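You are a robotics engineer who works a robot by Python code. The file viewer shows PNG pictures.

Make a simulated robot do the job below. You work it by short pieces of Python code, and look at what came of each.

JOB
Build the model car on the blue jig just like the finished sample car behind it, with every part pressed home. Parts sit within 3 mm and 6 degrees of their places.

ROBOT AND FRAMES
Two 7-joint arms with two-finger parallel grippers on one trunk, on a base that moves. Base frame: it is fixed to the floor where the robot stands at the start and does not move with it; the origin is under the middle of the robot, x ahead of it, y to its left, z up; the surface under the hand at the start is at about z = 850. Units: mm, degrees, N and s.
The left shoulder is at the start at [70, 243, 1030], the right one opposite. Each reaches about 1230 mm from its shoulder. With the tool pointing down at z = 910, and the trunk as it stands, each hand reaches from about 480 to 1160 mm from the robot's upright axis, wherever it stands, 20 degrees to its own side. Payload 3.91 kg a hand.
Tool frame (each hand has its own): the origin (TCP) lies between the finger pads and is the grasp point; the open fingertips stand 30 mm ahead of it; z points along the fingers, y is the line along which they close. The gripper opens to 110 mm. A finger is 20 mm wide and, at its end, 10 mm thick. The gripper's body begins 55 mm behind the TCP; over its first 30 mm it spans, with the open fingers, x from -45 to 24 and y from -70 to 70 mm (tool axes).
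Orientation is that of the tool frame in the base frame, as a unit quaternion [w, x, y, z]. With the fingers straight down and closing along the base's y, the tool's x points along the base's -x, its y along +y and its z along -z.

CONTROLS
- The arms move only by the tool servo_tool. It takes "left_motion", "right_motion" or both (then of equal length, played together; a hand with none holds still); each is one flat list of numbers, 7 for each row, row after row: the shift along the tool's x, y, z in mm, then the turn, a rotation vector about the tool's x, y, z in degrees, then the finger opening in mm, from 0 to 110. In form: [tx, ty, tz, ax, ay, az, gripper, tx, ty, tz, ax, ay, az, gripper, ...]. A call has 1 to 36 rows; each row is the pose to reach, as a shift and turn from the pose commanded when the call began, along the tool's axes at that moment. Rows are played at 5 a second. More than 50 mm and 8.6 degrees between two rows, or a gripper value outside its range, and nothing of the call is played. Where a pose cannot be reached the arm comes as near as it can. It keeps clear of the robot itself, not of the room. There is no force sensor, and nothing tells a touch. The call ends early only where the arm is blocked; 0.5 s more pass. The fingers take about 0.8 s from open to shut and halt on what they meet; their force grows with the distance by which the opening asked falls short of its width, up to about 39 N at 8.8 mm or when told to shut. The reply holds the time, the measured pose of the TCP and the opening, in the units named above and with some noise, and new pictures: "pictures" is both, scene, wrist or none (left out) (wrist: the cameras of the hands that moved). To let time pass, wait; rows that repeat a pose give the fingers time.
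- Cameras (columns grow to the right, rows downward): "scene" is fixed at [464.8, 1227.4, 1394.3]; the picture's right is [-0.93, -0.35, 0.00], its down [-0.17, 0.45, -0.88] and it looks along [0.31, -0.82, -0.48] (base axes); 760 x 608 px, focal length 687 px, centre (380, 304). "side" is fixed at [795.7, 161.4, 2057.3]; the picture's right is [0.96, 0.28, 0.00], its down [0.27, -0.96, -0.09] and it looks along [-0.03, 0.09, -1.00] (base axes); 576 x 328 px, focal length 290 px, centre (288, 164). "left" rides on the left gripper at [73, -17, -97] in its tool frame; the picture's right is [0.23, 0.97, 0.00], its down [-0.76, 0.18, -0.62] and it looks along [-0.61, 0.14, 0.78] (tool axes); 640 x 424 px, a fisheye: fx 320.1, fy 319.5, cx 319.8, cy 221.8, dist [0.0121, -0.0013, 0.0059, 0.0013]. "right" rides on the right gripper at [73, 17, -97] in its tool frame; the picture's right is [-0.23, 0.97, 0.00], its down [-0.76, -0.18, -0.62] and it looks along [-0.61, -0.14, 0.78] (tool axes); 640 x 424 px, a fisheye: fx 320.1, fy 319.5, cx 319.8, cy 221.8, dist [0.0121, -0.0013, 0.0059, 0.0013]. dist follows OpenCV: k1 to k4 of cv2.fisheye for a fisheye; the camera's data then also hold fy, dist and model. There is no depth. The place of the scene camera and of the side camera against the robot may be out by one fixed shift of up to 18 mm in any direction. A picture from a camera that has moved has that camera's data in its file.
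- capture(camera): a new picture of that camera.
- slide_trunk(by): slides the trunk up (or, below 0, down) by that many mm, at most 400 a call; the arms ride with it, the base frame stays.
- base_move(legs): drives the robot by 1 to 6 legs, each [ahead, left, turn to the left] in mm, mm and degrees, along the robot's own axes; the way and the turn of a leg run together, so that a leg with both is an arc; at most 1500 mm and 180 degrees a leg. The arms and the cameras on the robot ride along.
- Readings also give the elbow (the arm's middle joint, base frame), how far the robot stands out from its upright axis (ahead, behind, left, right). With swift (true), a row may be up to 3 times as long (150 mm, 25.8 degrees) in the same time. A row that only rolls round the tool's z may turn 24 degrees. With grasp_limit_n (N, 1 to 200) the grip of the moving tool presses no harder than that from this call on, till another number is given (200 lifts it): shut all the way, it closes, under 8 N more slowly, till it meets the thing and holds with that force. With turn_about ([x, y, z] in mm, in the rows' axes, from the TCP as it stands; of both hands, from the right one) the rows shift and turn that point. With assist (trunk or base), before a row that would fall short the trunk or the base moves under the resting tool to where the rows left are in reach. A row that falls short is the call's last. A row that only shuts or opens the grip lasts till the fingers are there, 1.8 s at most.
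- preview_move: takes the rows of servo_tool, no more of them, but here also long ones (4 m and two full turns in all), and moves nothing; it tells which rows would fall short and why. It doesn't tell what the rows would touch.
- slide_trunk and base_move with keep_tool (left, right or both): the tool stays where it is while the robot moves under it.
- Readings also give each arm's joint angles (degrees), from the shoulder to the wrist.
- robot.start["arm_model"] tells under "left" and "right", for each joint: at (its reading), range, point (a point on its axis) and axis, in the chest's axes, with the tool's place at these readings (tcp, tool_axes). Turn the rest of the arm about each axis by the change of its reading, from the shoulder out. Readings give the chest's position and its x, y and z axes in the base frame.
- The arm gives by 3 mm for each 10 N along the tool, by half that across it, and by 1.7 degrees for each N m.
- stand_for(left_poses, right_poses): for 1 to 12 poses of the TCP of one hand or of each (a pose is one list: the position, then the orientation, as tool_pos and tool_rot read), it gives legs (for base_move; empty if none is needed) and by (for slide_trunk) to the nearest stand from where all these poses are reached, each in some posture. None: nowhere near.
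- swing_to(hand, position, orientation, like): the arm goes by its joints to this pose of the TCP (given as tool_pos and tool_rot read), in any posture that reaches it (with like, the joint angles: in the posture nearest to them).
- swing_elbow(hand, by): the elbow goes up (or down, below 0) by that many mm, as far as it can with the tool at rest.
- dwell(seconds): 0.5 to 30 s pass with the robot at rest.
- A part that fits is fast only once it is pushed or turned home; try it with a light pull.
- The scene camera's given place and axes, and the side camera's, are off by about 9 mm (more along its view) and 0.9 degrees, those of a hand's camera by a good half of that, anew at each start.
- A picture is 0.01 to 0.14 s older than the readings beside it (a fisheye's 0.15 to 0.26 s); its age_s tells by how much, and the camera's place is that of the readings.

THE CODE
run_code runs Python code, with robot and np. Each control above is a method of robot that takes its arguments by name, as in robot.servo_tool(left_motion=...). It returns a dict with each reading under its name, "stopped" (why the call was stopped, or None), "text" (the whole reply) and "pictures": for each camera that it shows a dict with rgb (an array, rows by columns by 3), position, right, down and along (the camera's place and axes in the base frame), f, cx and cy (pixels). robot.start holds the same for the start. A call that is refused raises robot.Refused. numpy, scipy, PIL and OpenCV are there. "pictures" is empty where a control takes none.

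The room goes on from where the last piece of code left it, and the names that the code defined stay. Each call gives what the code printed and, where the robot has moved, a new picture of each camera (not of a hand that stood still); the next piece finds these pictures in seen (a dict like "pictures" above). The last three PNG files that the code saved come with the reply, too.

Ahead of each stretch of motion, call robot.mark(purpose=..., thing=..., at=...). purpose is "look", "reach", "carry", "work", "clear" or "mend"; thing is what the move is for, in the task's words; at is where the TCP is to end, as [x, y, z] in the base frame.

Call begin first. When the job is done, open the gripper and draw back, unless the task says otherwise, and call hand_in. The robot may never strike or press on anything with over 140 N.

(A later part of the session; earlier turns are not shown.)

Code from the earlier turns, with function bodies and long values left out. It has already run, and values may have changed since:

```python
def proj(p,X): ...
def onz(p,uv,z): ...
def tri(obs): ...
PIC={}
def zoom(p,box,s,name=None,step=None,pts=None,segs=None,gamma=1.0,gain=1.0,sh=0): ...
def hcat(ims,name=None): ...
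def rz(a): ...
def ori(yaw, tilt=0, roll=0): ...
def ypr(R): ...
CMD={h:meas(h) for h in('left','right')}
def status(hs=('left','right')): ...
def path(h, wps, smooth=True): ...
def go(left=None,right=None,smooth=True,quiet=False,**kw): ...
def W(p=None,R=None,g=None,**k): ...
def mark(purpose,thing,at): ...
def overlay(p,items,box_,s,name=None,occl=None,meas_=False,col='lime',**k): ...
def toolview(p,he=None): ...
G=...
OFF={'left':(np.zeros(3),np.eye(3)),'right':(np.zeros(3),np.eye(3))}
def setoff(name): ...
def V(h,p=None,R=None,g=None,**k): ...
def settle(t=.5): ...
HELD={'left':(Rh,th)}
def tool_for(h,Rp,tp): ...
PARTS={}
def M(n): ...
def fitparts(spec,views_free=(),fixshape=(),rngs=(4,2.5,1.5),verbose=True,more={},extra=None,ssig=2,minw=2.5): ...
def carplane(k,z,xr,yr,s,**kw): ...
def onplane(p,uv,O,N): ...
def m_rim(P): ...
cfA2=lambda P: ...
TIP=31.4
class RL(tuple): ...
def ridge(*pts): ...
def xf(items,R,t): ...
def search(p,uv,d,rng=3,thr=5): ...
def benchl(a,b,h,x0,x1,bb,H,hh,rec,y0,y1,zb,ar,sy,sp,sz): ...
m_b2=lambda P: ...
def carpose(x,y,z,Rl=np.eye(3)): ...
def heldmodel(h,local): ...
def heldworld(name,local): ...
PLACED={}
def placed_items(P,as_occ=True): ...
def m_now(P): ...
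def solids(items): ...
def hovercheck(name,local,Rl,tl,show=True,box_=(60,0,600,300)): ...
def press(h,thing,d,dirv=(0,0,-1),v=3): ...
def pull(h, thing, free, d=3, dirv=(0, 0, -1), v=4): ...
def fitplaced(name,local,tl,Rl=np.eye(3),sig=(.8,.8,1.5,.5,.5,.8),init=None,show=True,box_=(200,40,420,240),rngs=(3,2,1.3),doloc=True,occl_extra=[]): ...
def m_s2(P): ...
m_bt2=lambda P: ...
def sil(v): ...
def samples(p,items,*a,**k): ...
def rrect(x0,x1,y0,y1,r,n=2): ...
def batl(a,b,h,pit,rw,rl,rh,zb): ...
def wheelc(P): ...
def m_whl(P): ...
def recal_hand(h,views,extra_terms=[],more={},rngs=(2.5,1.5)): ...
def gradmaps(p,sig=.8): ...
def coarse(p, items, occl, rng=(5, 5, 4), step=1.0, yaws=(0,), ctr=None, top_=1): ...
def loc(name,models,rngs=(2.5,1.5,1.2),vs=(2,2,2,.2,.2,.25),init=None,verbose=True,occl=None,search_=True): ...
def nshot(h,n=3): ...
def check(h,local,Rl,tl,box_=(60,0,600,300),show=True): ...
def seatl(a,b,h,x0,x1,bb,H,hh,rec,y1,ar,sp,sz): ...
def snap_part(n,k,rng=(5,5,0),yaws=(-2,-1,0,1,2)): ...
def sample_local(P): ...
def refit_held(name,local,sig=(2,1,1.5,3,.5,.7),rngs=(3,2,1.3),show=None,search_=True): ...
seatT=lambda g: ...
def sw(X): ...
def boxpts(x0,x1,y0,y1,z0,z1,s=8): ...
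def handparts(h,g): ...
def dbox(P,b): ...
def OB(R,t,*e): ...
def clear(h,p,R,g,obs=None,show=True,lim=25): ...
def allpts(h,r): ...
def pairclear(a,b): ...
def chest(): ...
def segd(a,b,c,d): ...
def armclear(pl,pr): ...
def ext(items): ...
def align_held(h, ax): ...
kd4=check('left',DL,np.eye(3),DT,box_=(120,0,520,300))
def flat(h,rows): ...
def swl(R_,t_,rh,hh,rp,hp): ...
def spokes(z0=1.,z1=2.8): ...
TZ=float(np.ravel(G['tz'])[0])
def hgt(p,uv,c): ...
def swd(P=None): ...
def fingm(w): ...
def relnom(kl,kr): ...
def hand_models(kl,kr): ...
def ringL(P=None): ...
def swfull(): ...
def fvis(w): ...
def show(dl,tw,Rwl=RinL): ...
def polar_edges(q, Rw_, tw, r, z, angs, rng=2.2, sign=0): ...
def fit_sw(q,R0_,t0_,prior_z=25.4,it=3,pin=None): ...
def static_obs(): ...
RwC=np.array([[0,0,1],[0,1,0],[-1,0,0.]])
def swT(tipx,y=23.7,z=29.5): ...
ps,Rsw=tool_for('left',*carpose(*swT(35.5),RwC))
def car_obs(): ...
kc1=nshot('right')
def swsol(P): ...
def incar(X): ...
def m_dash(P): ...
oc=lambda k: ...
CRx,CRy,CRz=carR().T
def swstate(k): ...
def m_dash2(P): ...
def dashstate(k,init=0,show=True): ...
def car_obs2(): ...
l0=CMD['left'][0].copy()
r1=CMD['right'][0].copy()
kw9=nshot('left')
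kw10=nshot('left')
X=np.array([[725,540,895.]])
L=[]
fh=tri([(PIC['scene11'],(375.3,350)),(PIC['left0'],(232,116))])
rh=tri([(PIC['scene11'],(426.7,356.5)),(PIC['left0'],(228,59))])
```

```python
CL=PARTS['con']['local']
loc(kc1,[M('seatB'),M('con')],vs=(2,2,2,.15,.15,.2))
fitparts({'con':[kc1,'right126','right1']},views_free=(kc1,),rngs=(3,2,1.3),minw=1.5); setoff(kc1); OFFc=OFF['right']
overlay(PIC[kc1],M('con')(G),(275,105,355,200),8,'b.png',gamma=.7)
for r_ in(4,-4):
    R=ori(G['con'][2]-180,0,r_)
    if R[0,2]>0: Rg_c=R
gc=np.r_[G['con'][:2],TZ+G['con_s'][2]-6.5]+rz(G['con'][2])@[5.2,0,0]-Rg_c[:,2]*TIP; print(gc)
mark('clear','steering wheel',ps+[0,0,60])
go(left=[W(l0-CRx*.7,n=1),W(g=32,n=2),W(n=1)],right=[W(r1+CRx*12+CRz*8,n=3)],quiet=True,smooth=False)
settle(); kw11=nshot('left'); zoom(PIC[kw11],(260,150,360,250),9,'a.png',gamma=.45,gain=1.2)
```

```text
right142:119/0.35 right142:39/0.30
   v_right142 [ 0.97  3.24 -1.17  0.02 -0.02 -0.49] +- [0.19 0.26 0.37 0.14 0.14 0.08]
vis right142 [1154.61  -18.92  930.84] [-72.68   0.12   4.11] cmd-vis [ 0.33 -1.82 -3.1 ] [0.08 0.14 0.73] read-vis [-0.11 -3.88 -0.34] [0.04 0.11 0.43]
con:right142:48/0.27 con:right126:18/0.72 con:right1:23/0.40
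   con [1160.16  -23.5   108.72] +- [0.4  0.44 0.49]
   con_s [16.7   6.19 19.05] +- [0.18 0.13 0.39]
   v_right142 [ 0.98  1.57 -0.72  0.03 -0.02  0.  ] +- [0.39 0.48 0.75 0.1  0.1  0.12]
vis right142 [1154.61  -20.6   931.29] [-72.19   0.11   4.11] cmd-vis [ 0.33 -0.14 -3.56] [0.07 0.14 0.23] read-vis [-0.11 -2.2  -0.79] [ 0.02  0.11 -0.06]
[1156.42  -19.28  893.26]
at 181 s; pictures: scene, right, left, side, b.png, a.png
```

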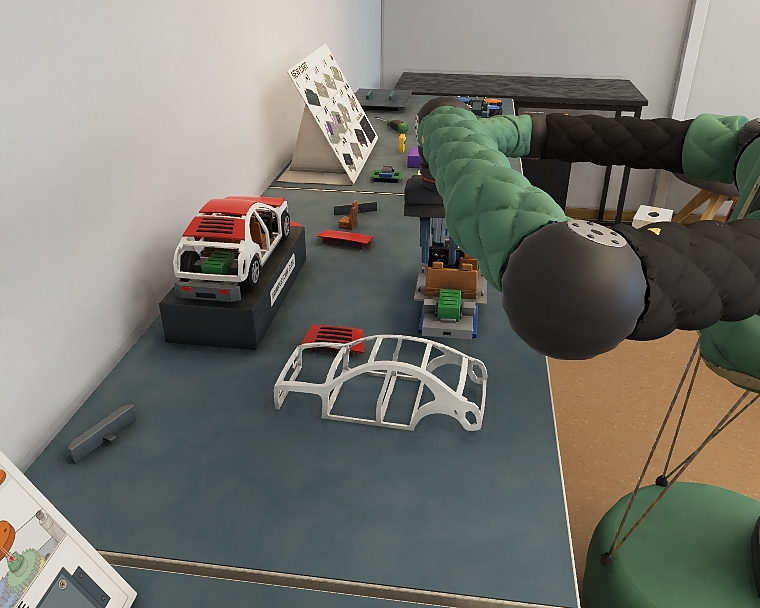

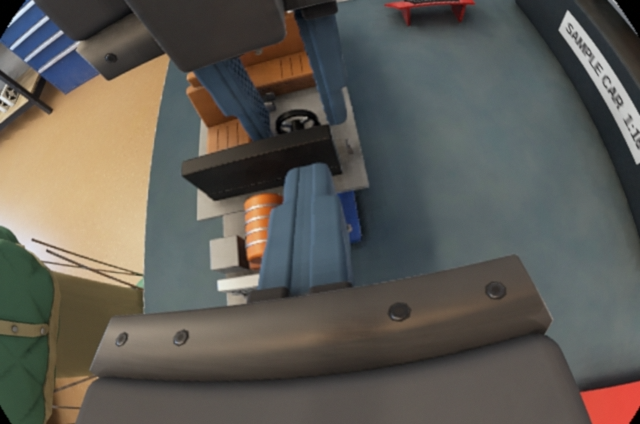

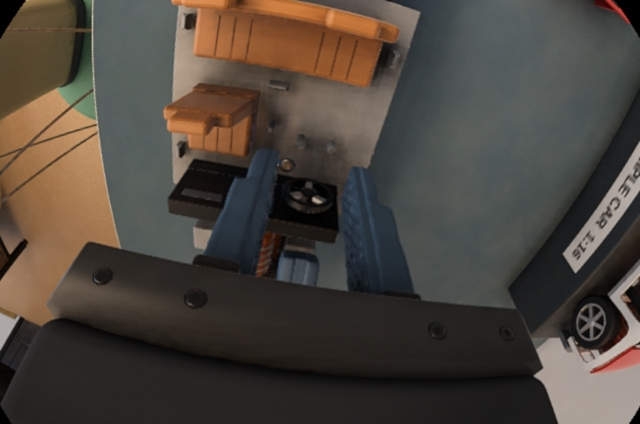

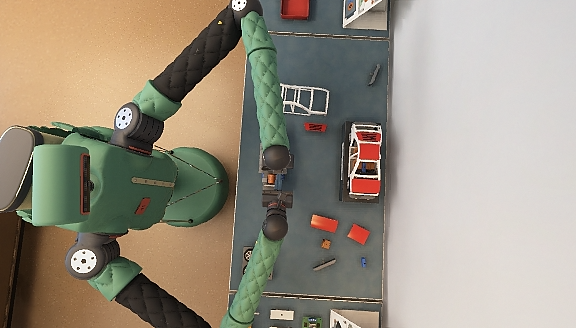

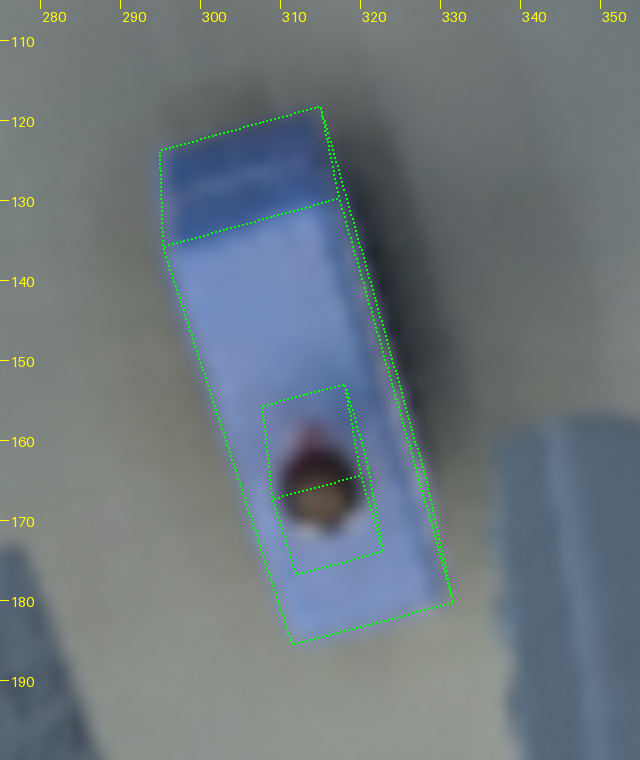

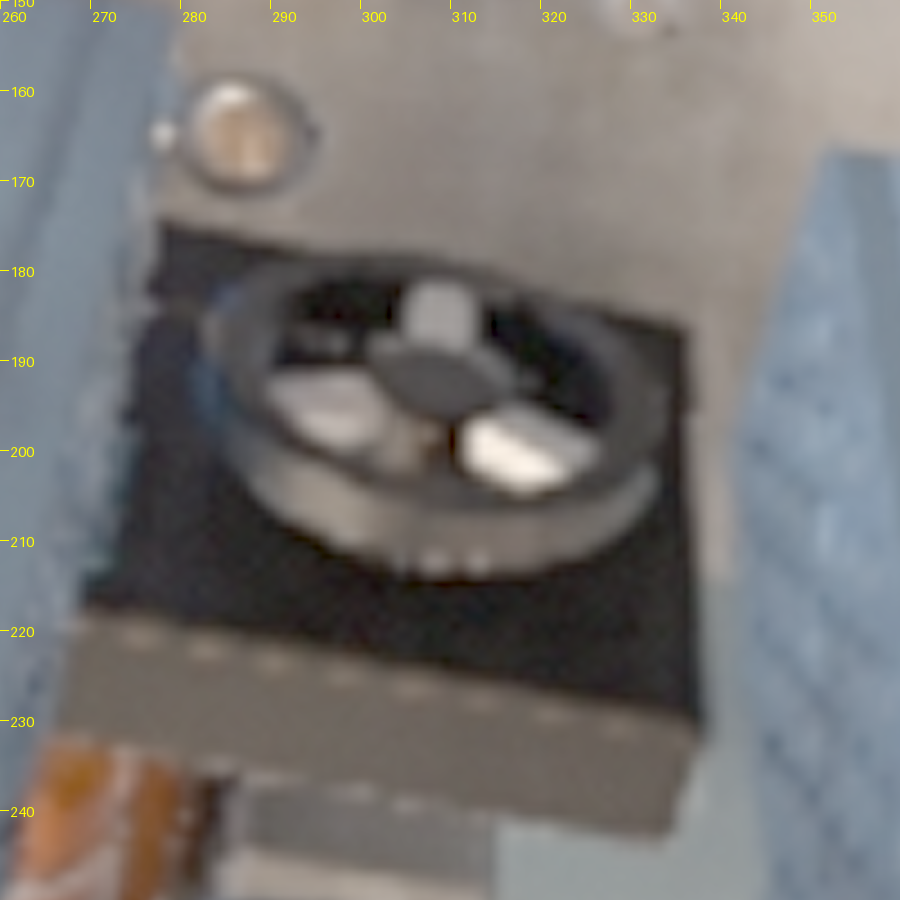

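```python
OFF['right']=OFFc
Lp=[W(CMD['left'][0]+[0,0,50],v=20),W([700,400,1030],ori(-78),70,v=42),W([684,547,1005],ori(-78.6),92,v=35)]
Rp_=[W(CMD['right'][0]+CRx*45+CRz*45,v=25),W([960,50,1020],ori(-74,-25),26,v=42),W([1125,-18,975],Rg_c,v=40),V('right',gc-Rg_c[:,2]*26,Rg_c,v=25)]
a=path('left',Lp); b=path('right',Rp_); print(pairclear(a,b)); print([ (clear('right',x[0],x[1],x[2],obs={**car_obs2(),**static_obs()},show=False,lim=60)+[(99,)])[0][0] for x in b])
mark('reach','console (left hand goes to the body frame)',gc)
go(left=Lp,right=Rp_); settle(); kf1=nshot('left'); kc2=nshot('right')
loc(kc2,[M('seatB'),M('con')],vs=(2,2,2,.1,.1,.12))
overlay(PIC[kc2],M('con')(G),(275,115,355,215),8,'b.png',gamma=.7)
zoom(PIC[kf1],(0,0,640,330),2.3,'a.png',gamma=1.3)
```

```text
[35, 52, 72, 115, 166, 216, 267, 316, 365, 414, 462, 498, 520, 537, 544, 552, 556]
[6.7, 20.7, 36.7, 52.8, 99, 99, 99, 99, 99, 99, 99, 99, 99, 41.7, 30.6, 20.2, 15.0]
left [ 682.8  545.7 1007.5] [-78.72   0.02   0.16] w 91.9 | err [-1.2 -1.3  2.5] [ 0.02 -0.16 -0.12] | q [ 116.   87.  -95.  120.  101. -106.  -44.]
right [1154.8  -19.9  915.4] [-71.25  -0.26   3.9 ] w 25.8 | err [-0.23  0.1  -0.24] [ 0.14  0.04 -0.21] | q [ 96.  13. -93.  53. -86.  88. -68.]
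right157:111/0.46 right157:36/0.40
   v_right157 [ 0.12  5.08 -1.02  0.02  0.02 -0.07] +- [0.14 0.2  0.3  0.1  0.09 0.07]
vis right157 [1153.89  -17.14  915.55] [-71.36  -0.23   4.05] cmd-vis [ 1.14 -2.86  0.09] [-0.16  0.11  0.32] read-vis [ 1.11 -2.56 -0.35] [-0.02  0.15  0.11]
at 185 s; pictures: scene, right, left, side, b.png, a.png
```

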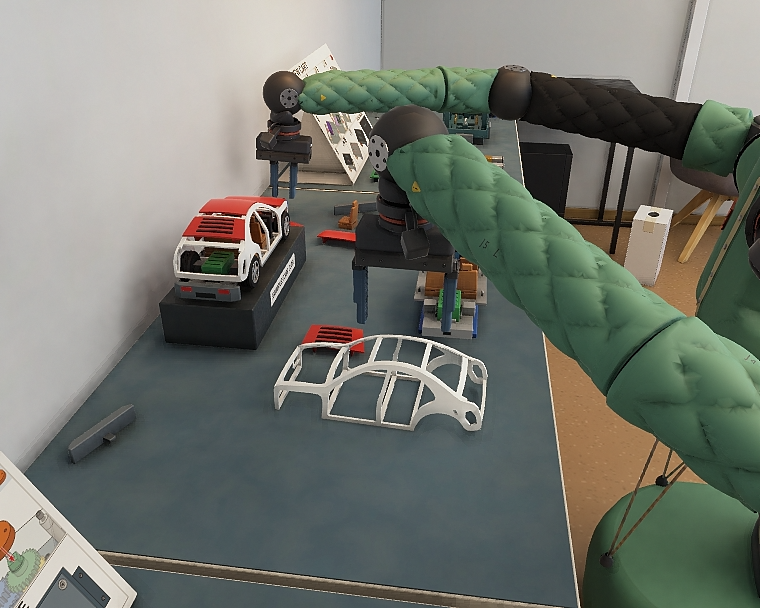

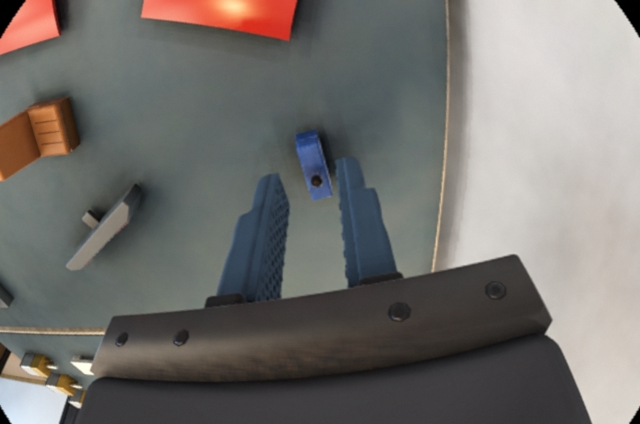

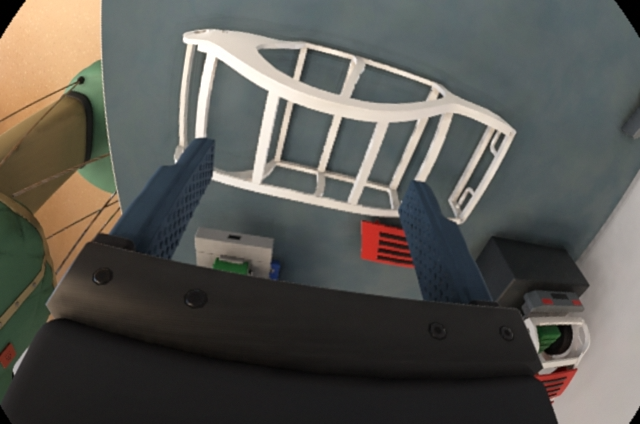

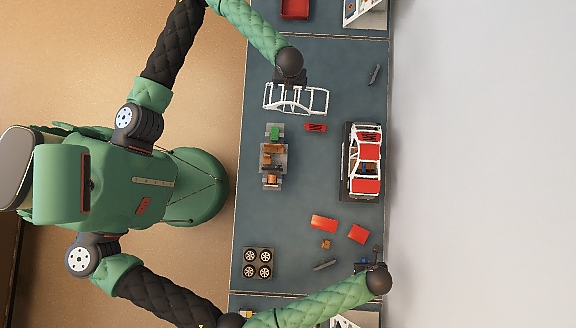

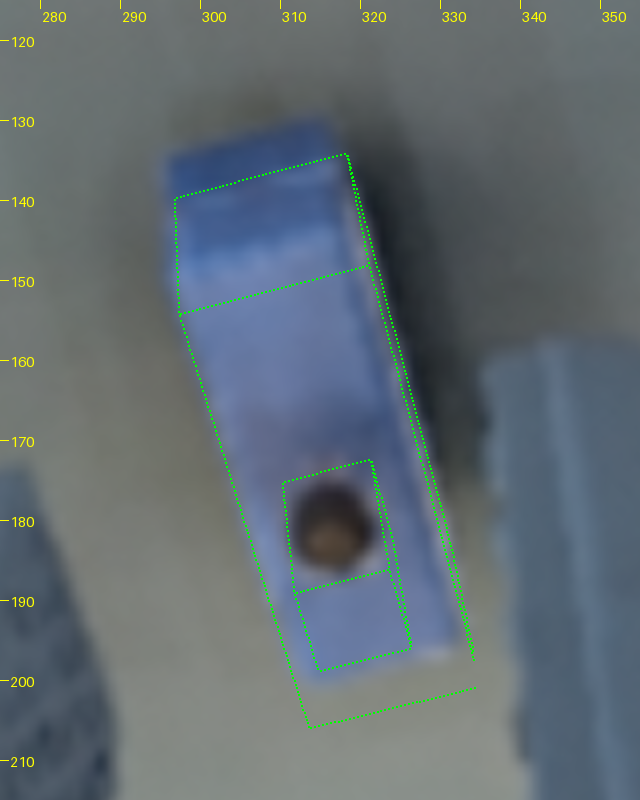

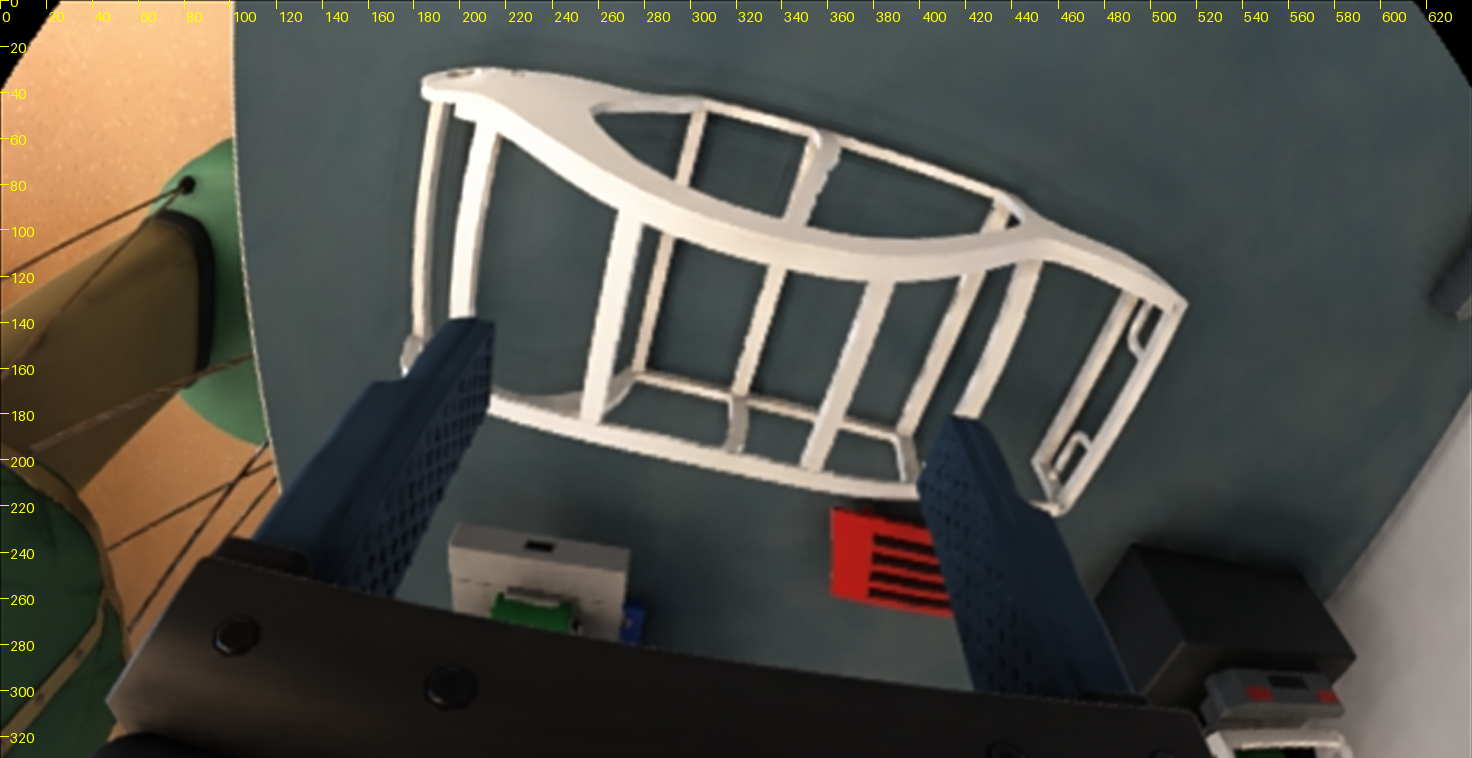

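```python
loc(kc2,[M('con')],vs=(2,2,.8,.1,.1,.12),init=[1,1.6,-.7,0,0,0],search_=False,rngs=(3,2,1.3))
overlay(PIC[kc2],M('con')(G),(275,115,355,215),6,'b.png',gamma=.7)
o=OFF['right']
if np.linalg.norm(o[0]-[0.3,.3,-1.5])<3:
    mark('reach','console',gc)
    go(right=[V('right',gc-Rg_c[:,2]*10,Rg_c,v=8),V('right',gc,Rg_c,v=5)],quiet=True)
    go(right=[W(g=0)],quiet=True); settle(); status(['right']); kc3=nshot('right')
    HELD['right']=(np.array([[1,0,0],[0,-1,0],[0,0,-1.]]),np.array([-5.2,0,TIP+12.55]))
    im=refit_held(kc3,CL,show=(265,130,365,240),sig=(1.5,.3,1,2,.5,.5)); im.save('a.png'); print(HELD['right'])
```

```text
right157:55/0.26
   v_right157 [ 1.05  2.3  -0.08  0.01  0.   -0.  ] +- [0.13 0.31 0.59 0.1  0.1  0.12]
vis right157 [1154.83  -19.92  916.49] [-71.29  -0.22   4.06] cmd-vis [ 0.2  -0.08 -0.85] [-0.16  0.12  0.24] read-vis [ 0.17  0.22 -1.29] [-0.01  0.16  0.04]
right [1156.3  -19.1  893.7] [-70.95   0.23   3.82] w 10.5 | err [-0.32  0.26  1.29] [-0.12 -0.03  0.09] | q [ 95.  12. -93.  53. -86.  87. -69.]
right158:32/0.98
   h [ 0.77 -0.2  -0.32  2.08  0.36 -0.36] +- [0.42 0.23 0.87 1.02 0.48 0.4 ]
held [-4.43 -0.2  43.63]
(array([[ 1.  , -0.01, -0.01],
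       [-0.01, -1.  ,  0.04],
       [-0.01, -0.04, -1.  ]]), array([-4.43, -0.2 , 43.63]))
at 188 s; pictures: scene, right, side, b.png, a.png
```

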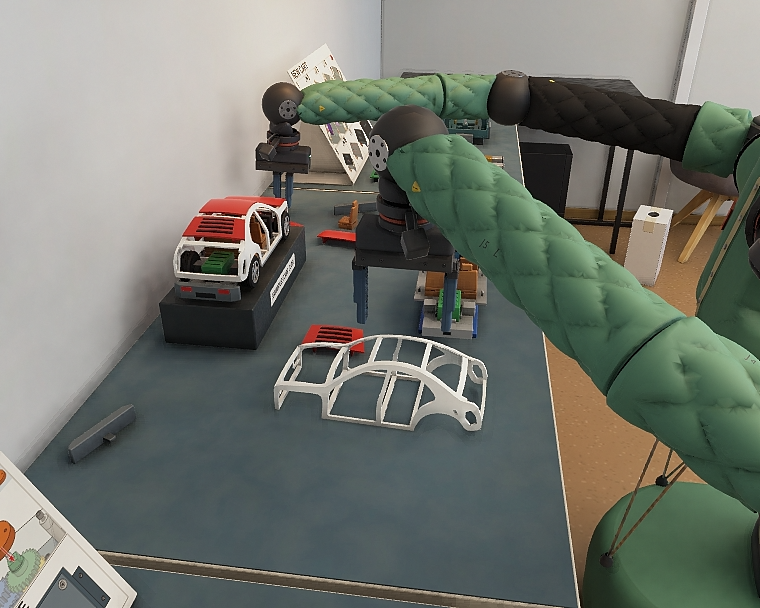

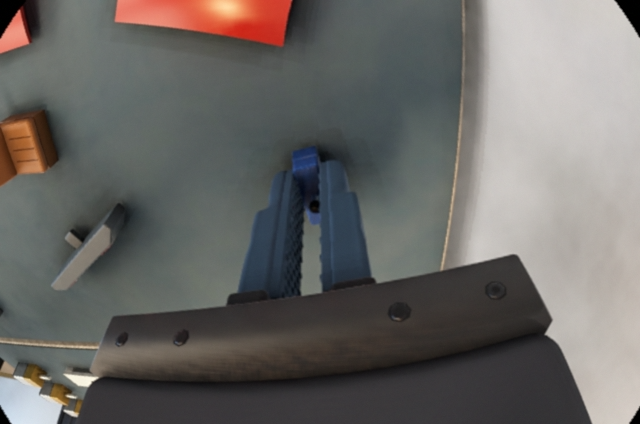

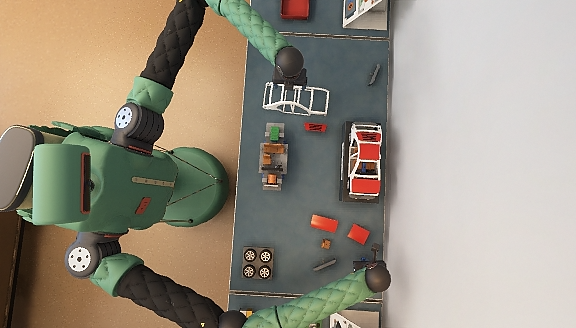

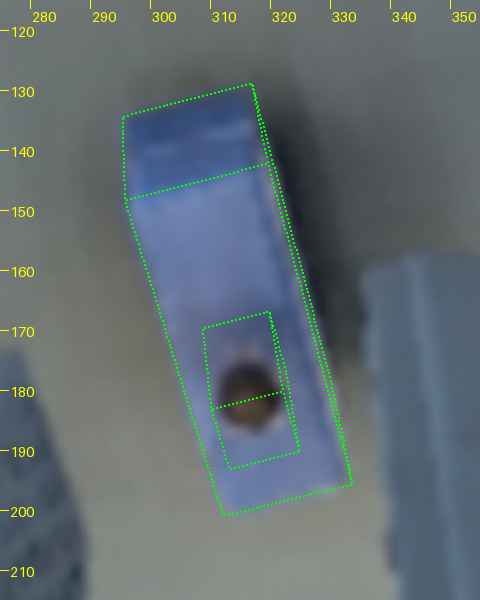

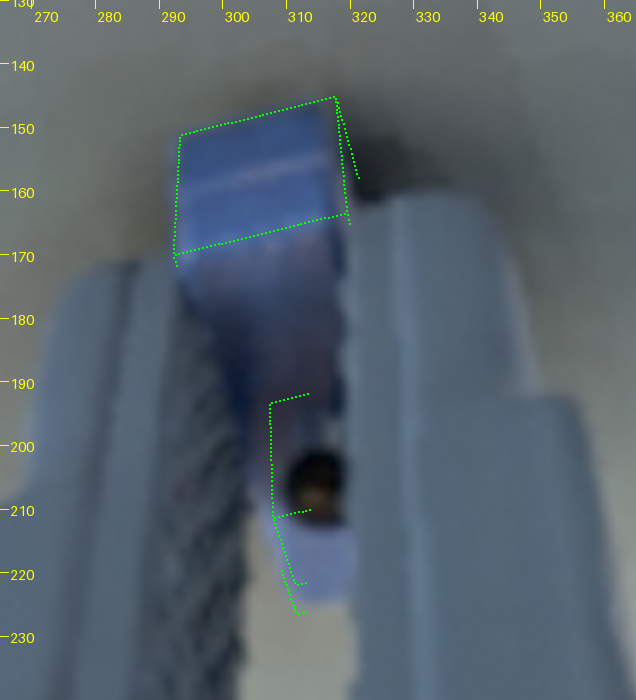

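```python
HELD['right']=(np.array([[1,0,0],[0,-1,0],[0,0,-1.]]),np.array([-4.1,0,43.9]))
CT=(21.4,0,0.3); tc,Rc=tool_for('right',*carpose(*CT,rz(180))); print(tc,ypr(Rc))
OFF['right']=(np.array([1.,1.,-1.8]),np.eye(3))
Rp_=[W(CMD['right'][0]+[-4,0,35],v=18),W([1080,10,990],Rc,v=40),W([790,190,1025],v=45),V('right',tc+CRy*8+[0,0,66],Rc,v=35),V('right',tc+CRy*1.5+[0,0,44],Rc,v=14)]
a=[(CMD['left'][0],CMD['left'][1],92)]; b=path('right',Rp_); print(pairclear(a,b)); print([ (clear('right',x[0],x[1],10.5,obs={**car_obs2(),**static_obs()},show=False,lim=60)+[(99,)])[0][0] for x in b])
mark('carry','console to its pegs',tc+[0,0,44])
go(right=Rp_); settle(); kc4=nshot('right')
im=refit_held(kc4,CL,show=(265,130,365,240),sig=(1.5,.3,1,2,.5,.5)); im.save('b.png'); print(HELD['right'])
hovercheck(kc4,CL,rz(180),CT,box_=(140,20,480,300))
```

```text
[699.1  255.82 944.42] [-76.2    0.03   0.03]
[557, 554, 540, 515, 489, 451, 411, 373, 336, 300, 268, 236, 206, 178, 150, 129, 127, 127]
[14.2, 16.2, 30.0, 54.7, 99, 99, 99, 99, 99, 99, 99, 99, 99, 46.6, 40.9, 22.3, 10.1, 7.5]
right [699.9 256.5 987.9] [-75.87  -0.     0.  ] w 10.5 | err [-1.65 -0.67  1.28] [0.02 0.03 0.33] | q [106.   5. -88. 102. -75.  89.  -7.]
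right159:33/0.63
   h [-0.4  -0.1  -0.69  1.35  0.45  0.  ] +- [0.47 0.23 0.85 1.02 0.46 0.38]
held [-4.5  -0.1  43.21]
(array([[ 1.  , -0.  , -0.01],
       [ 0.  , -1.  ,  0.02],
       [-0.01, -0.02, -1.  ]]), array([-4.5 , -0.1 , 43.21]))
right159:280/0.18
   v_right159 [ 1.09  1.64 -0.79 -0.02 -0.04  0.24] +- [0.21 0.18 0.12 0.11 0.12 0.05]
vis right159 [699.99 257.21 987.13] [-75.67  -0.07   0.17] cmd-vis [ 1.56 -0.04 -0.51] [-0.13  0.11 -0.53] read-vis [ 0.01 -1.11  0.47] [-0.11  0.14 -0.2 ]
part off target (car axes) [-0.8   1.27 43.39] rot [-1.21  0.54  0.53]
at 192 s; pictures: scene, right, side, b.png, a.png
```

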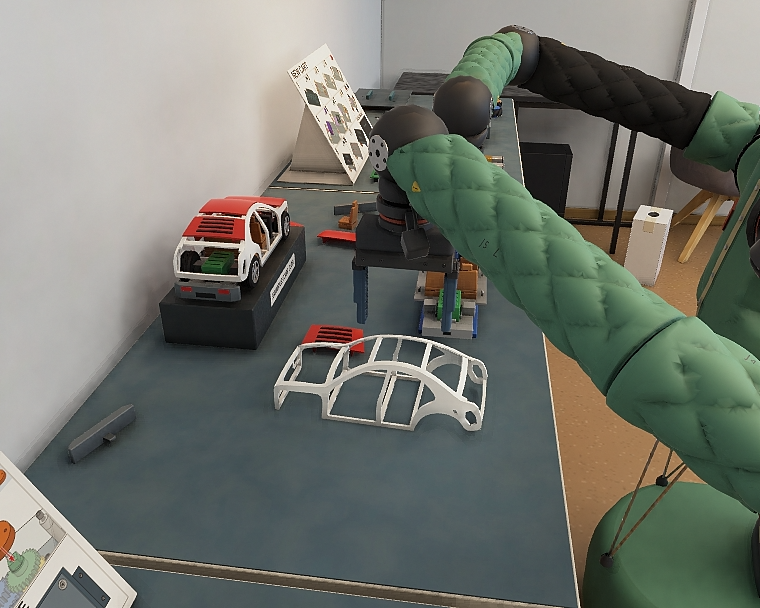

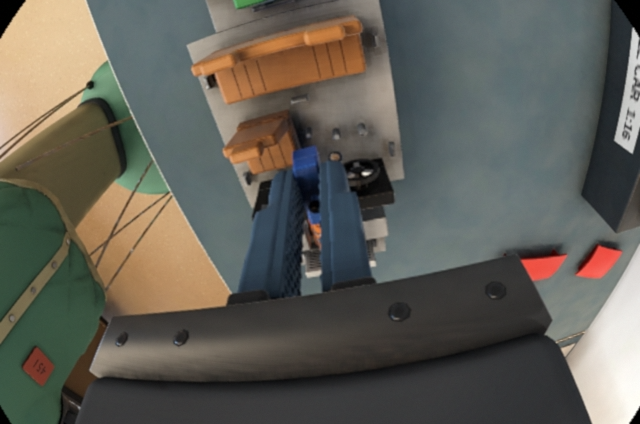

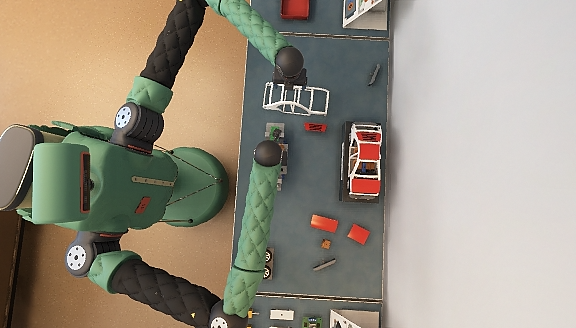

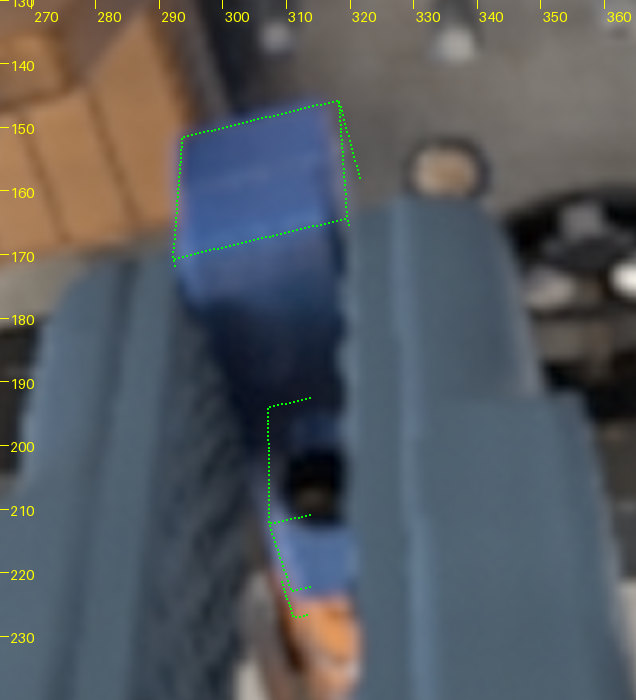

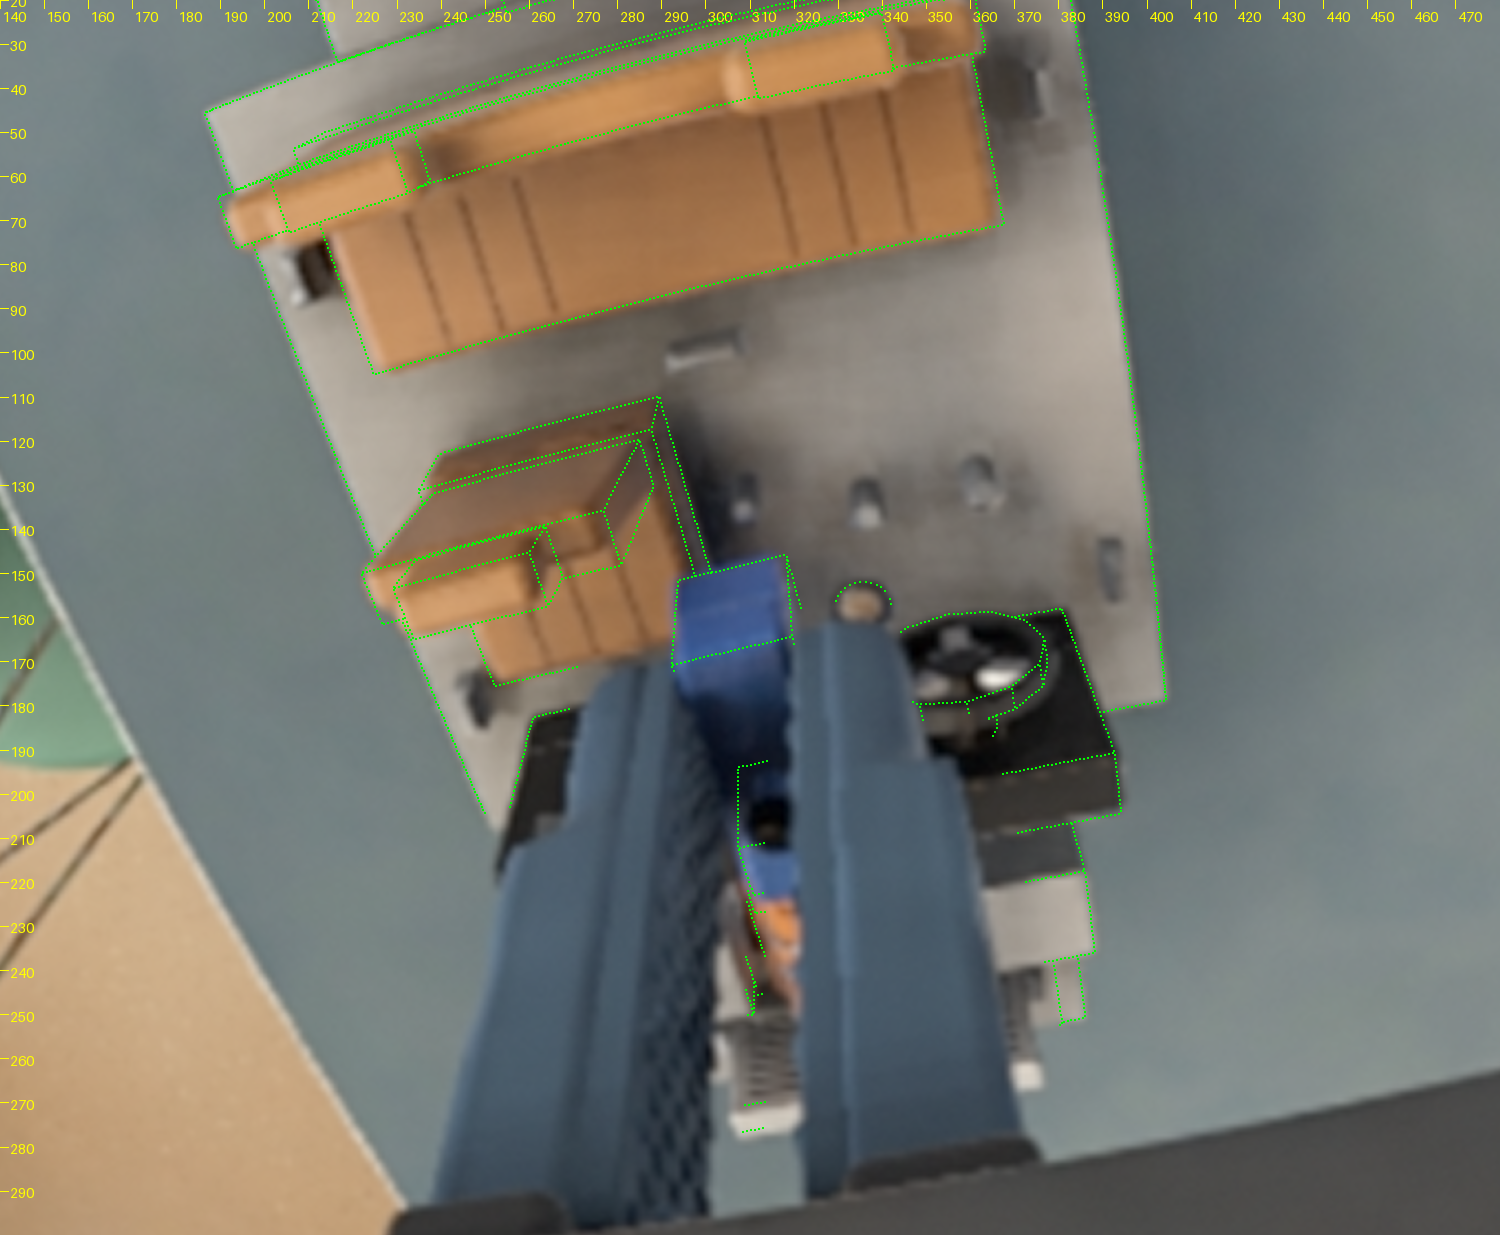

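```python
q=toolview(PIC[kc4])
for zt in(24,25,26,27):
    a=onplane(q,(305.8,167.3),[0,0,zt],[0,0,1]); b=onplane(q,(316,224),[0,0,zt],[0,0,1]); 
    bot=onplane(q,(305.5,148.3),[a[0]+.2,0,0],[1,0,0]); print(zt,a,b,'centre',(a+b)/2,'len',a[0]-b[0],'bottom z',bot[2])
ims=[carplane(k,9.3,(0,45),(-12,40),10,gamma=.8,pts=[(12.3,0),(30.5,0),(17,16.2),(17,32.2)]) for k in(kc4,'left143',kd4)]
hcat(ims,'a.png')
```

```text
24 [12.18  0.39 24.  ] [-19.88  -2.99  24.  ] centre [-3.85 -1.3  24.  ] len 32.06459552463514 bottom z 43.21769026269209
25 [11.65  0.22 25.  ] [-20.67  -3.19  25.  ] centre [-4.51 -1.48 25.  ] len 32.325802556446774 bottom z 44.37781856407912
26 [11.13  0.05 26.  ] [-21.46  -3.38  26.  ] centre [-5.17 -1.67 26.  ] len 32.58700958825841 bottom z 45.537946865466154
27 [10.6  -0.12 27.  ] [-22.25  -3.58  27.  ] centre [-5.83 -1.85 27.  ] len 32.84821662007003 bottom z 46.698075166853215
at 192 s; pictures: a.png
```

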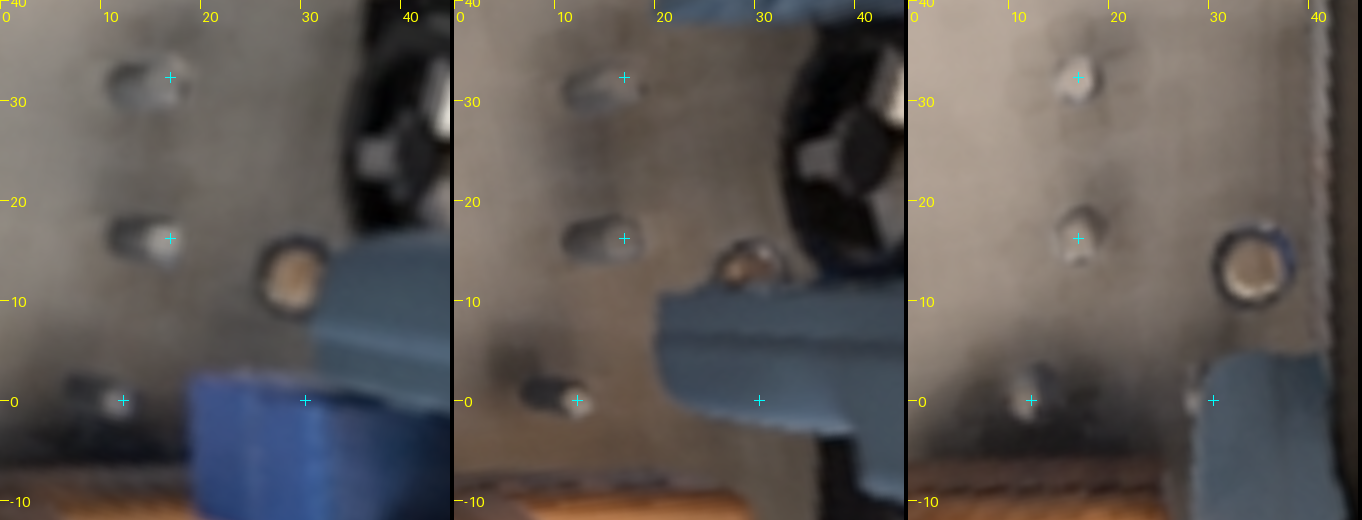

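```python
HELD['right']=(np.array([[1,0,0],[0,-1,0],[0,0,-1.]]),np.array([-4.1,0,43.9]))
CT=(21.2,0,0.3); tc,Rc=tool_for('right',*carpose(*CT,rz(180)))
mark('carry','console onto its pegs',tc+[0,0,4])
go(right=[V('right',tc-CRx*1.5+CRy*.3+[0,0,34],Rc,v=8),V('right',tc-CRx*1.2+[0,0,12],Rc,v=8)],quiet=True)
kc5=check('right',CL,rz(180),CT,box_=(220,90,420,250))
```

```text
right160:307/0.21
   v_right160 [ 1.12  1.02 -0.96 -0.01  0.01  0.37] +- [0.14 0.11 0.09 0.09 0.11 0.04]
vis right160 [698.93 256.92 957.46] [-76.46   0.03   0.03] cmd-vis [ 1.4   0.22 -1.54] [-0.12  0.12 -0.27] read-vis [ 1.17 -0.52 -0.06] [ 0.02  0.04 -0.22]
part off target (car axes) [-0.9   0.09 13.03] rot [ 0.01 -0.01 -0.26]
at 194 s; pictures: scene, right, side, a.png
```

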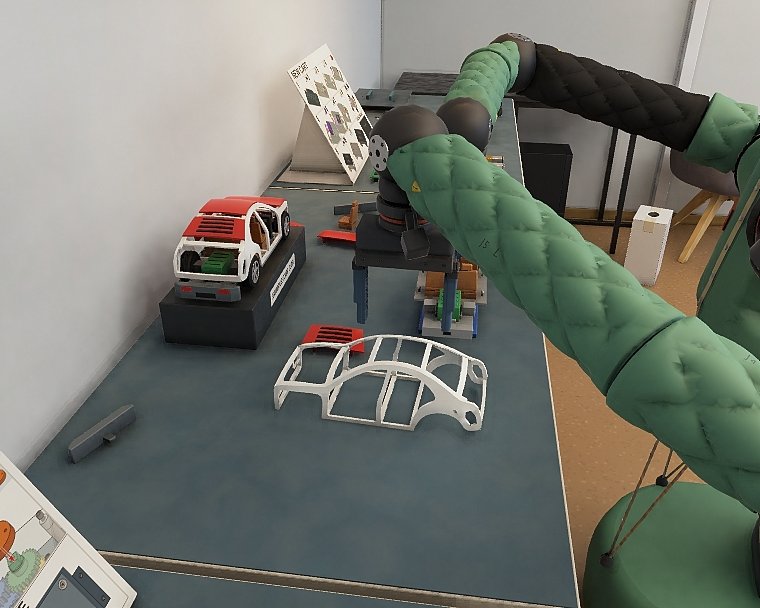

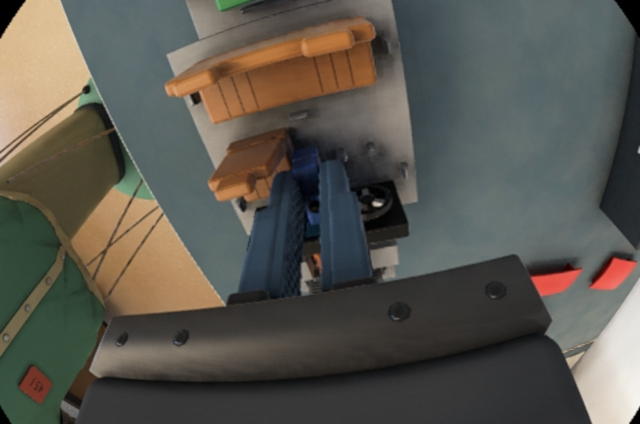

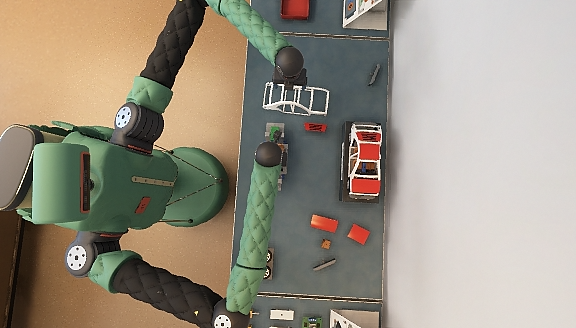

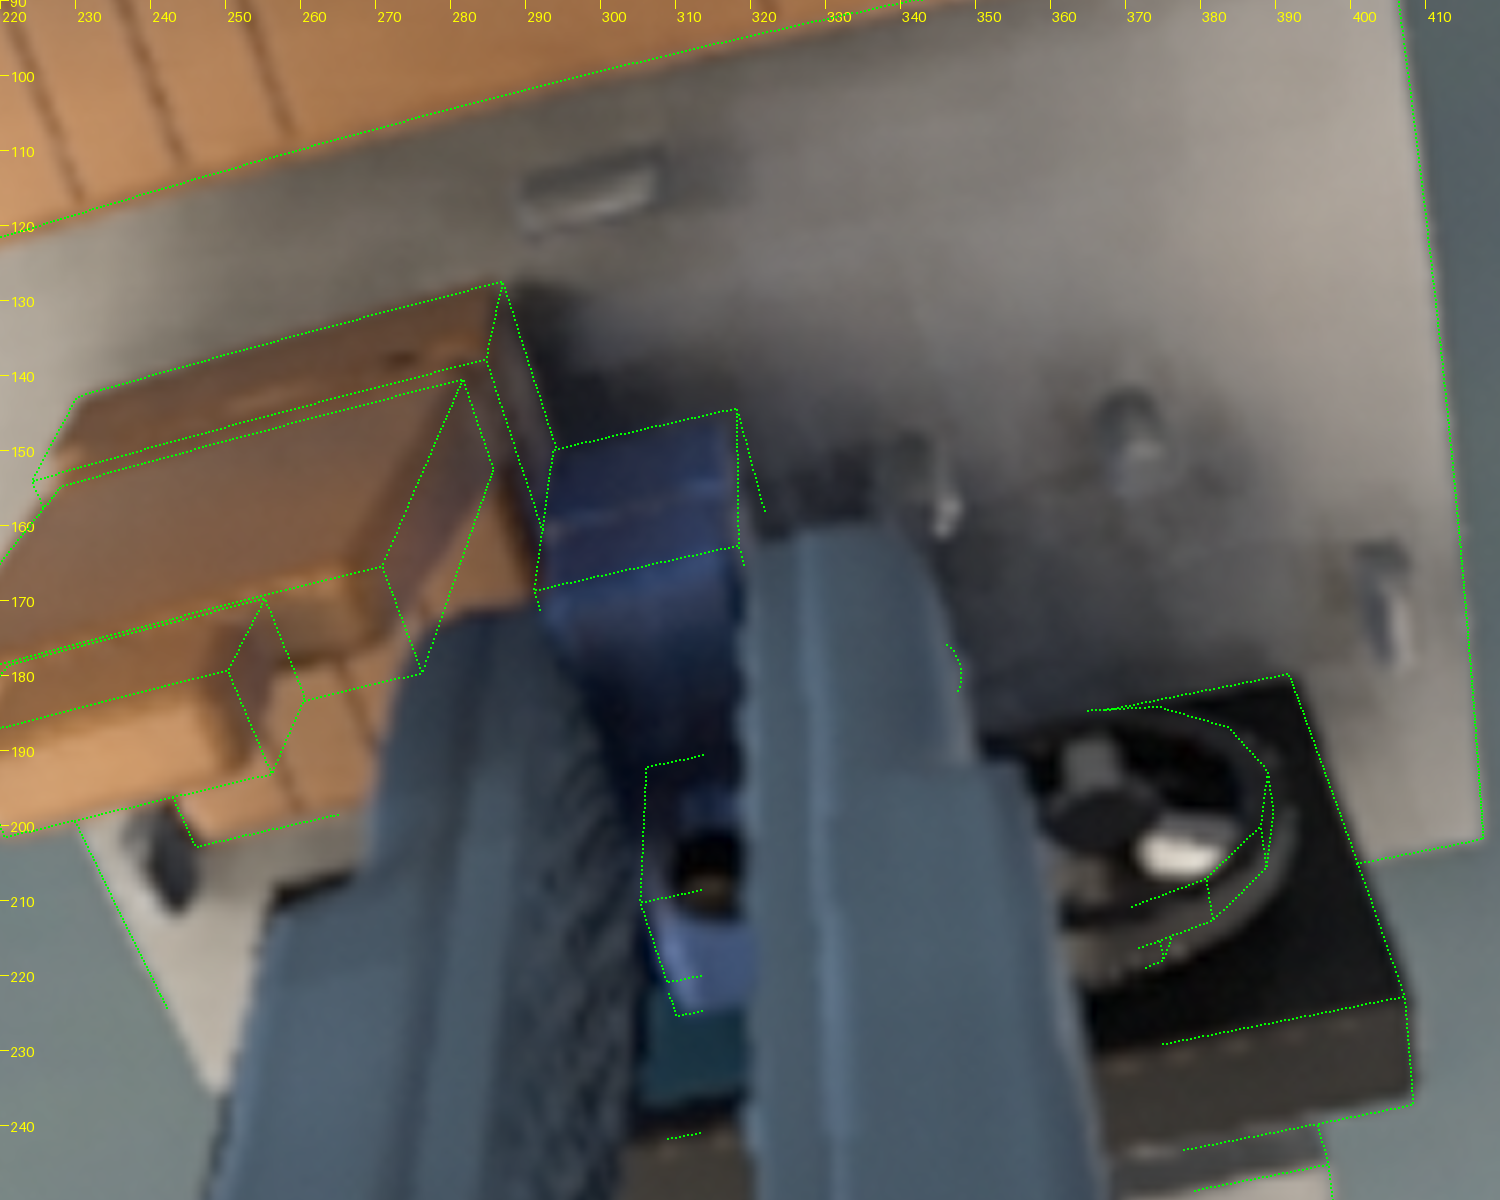

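```python
go(right=[V('right',tc+[0,0,11],Rc,v=2),V('right',tc+[0,0,3.8],Rc,v=2.5)],quiet=True)
kc6=check('right',CL,rz(180),CT,box_=(220,90,420,250))
```

```text
right161:284/0.22
   v_right161 [ 0.39  1.76 -0.4   0.04  0.07  0.25] +- [0.14 0.11 0.09 0.1  0.11 0.04]
vis right161 [698.85 256.25 955.14] [-76.46  -0.     0.04] cmd-vis [ 1.6  -0.02 -8.45] [-0.15  0.13 -0.02] read-vis [ 0.45 -0.85 -0.54] [-0.01  0.04 -0.21]
part off target (car axes) [-0.29 -0.14 10.71] rot [ 0.01  0.03 -0.26]
at 196 s; pictures: scene, side, a.png
```

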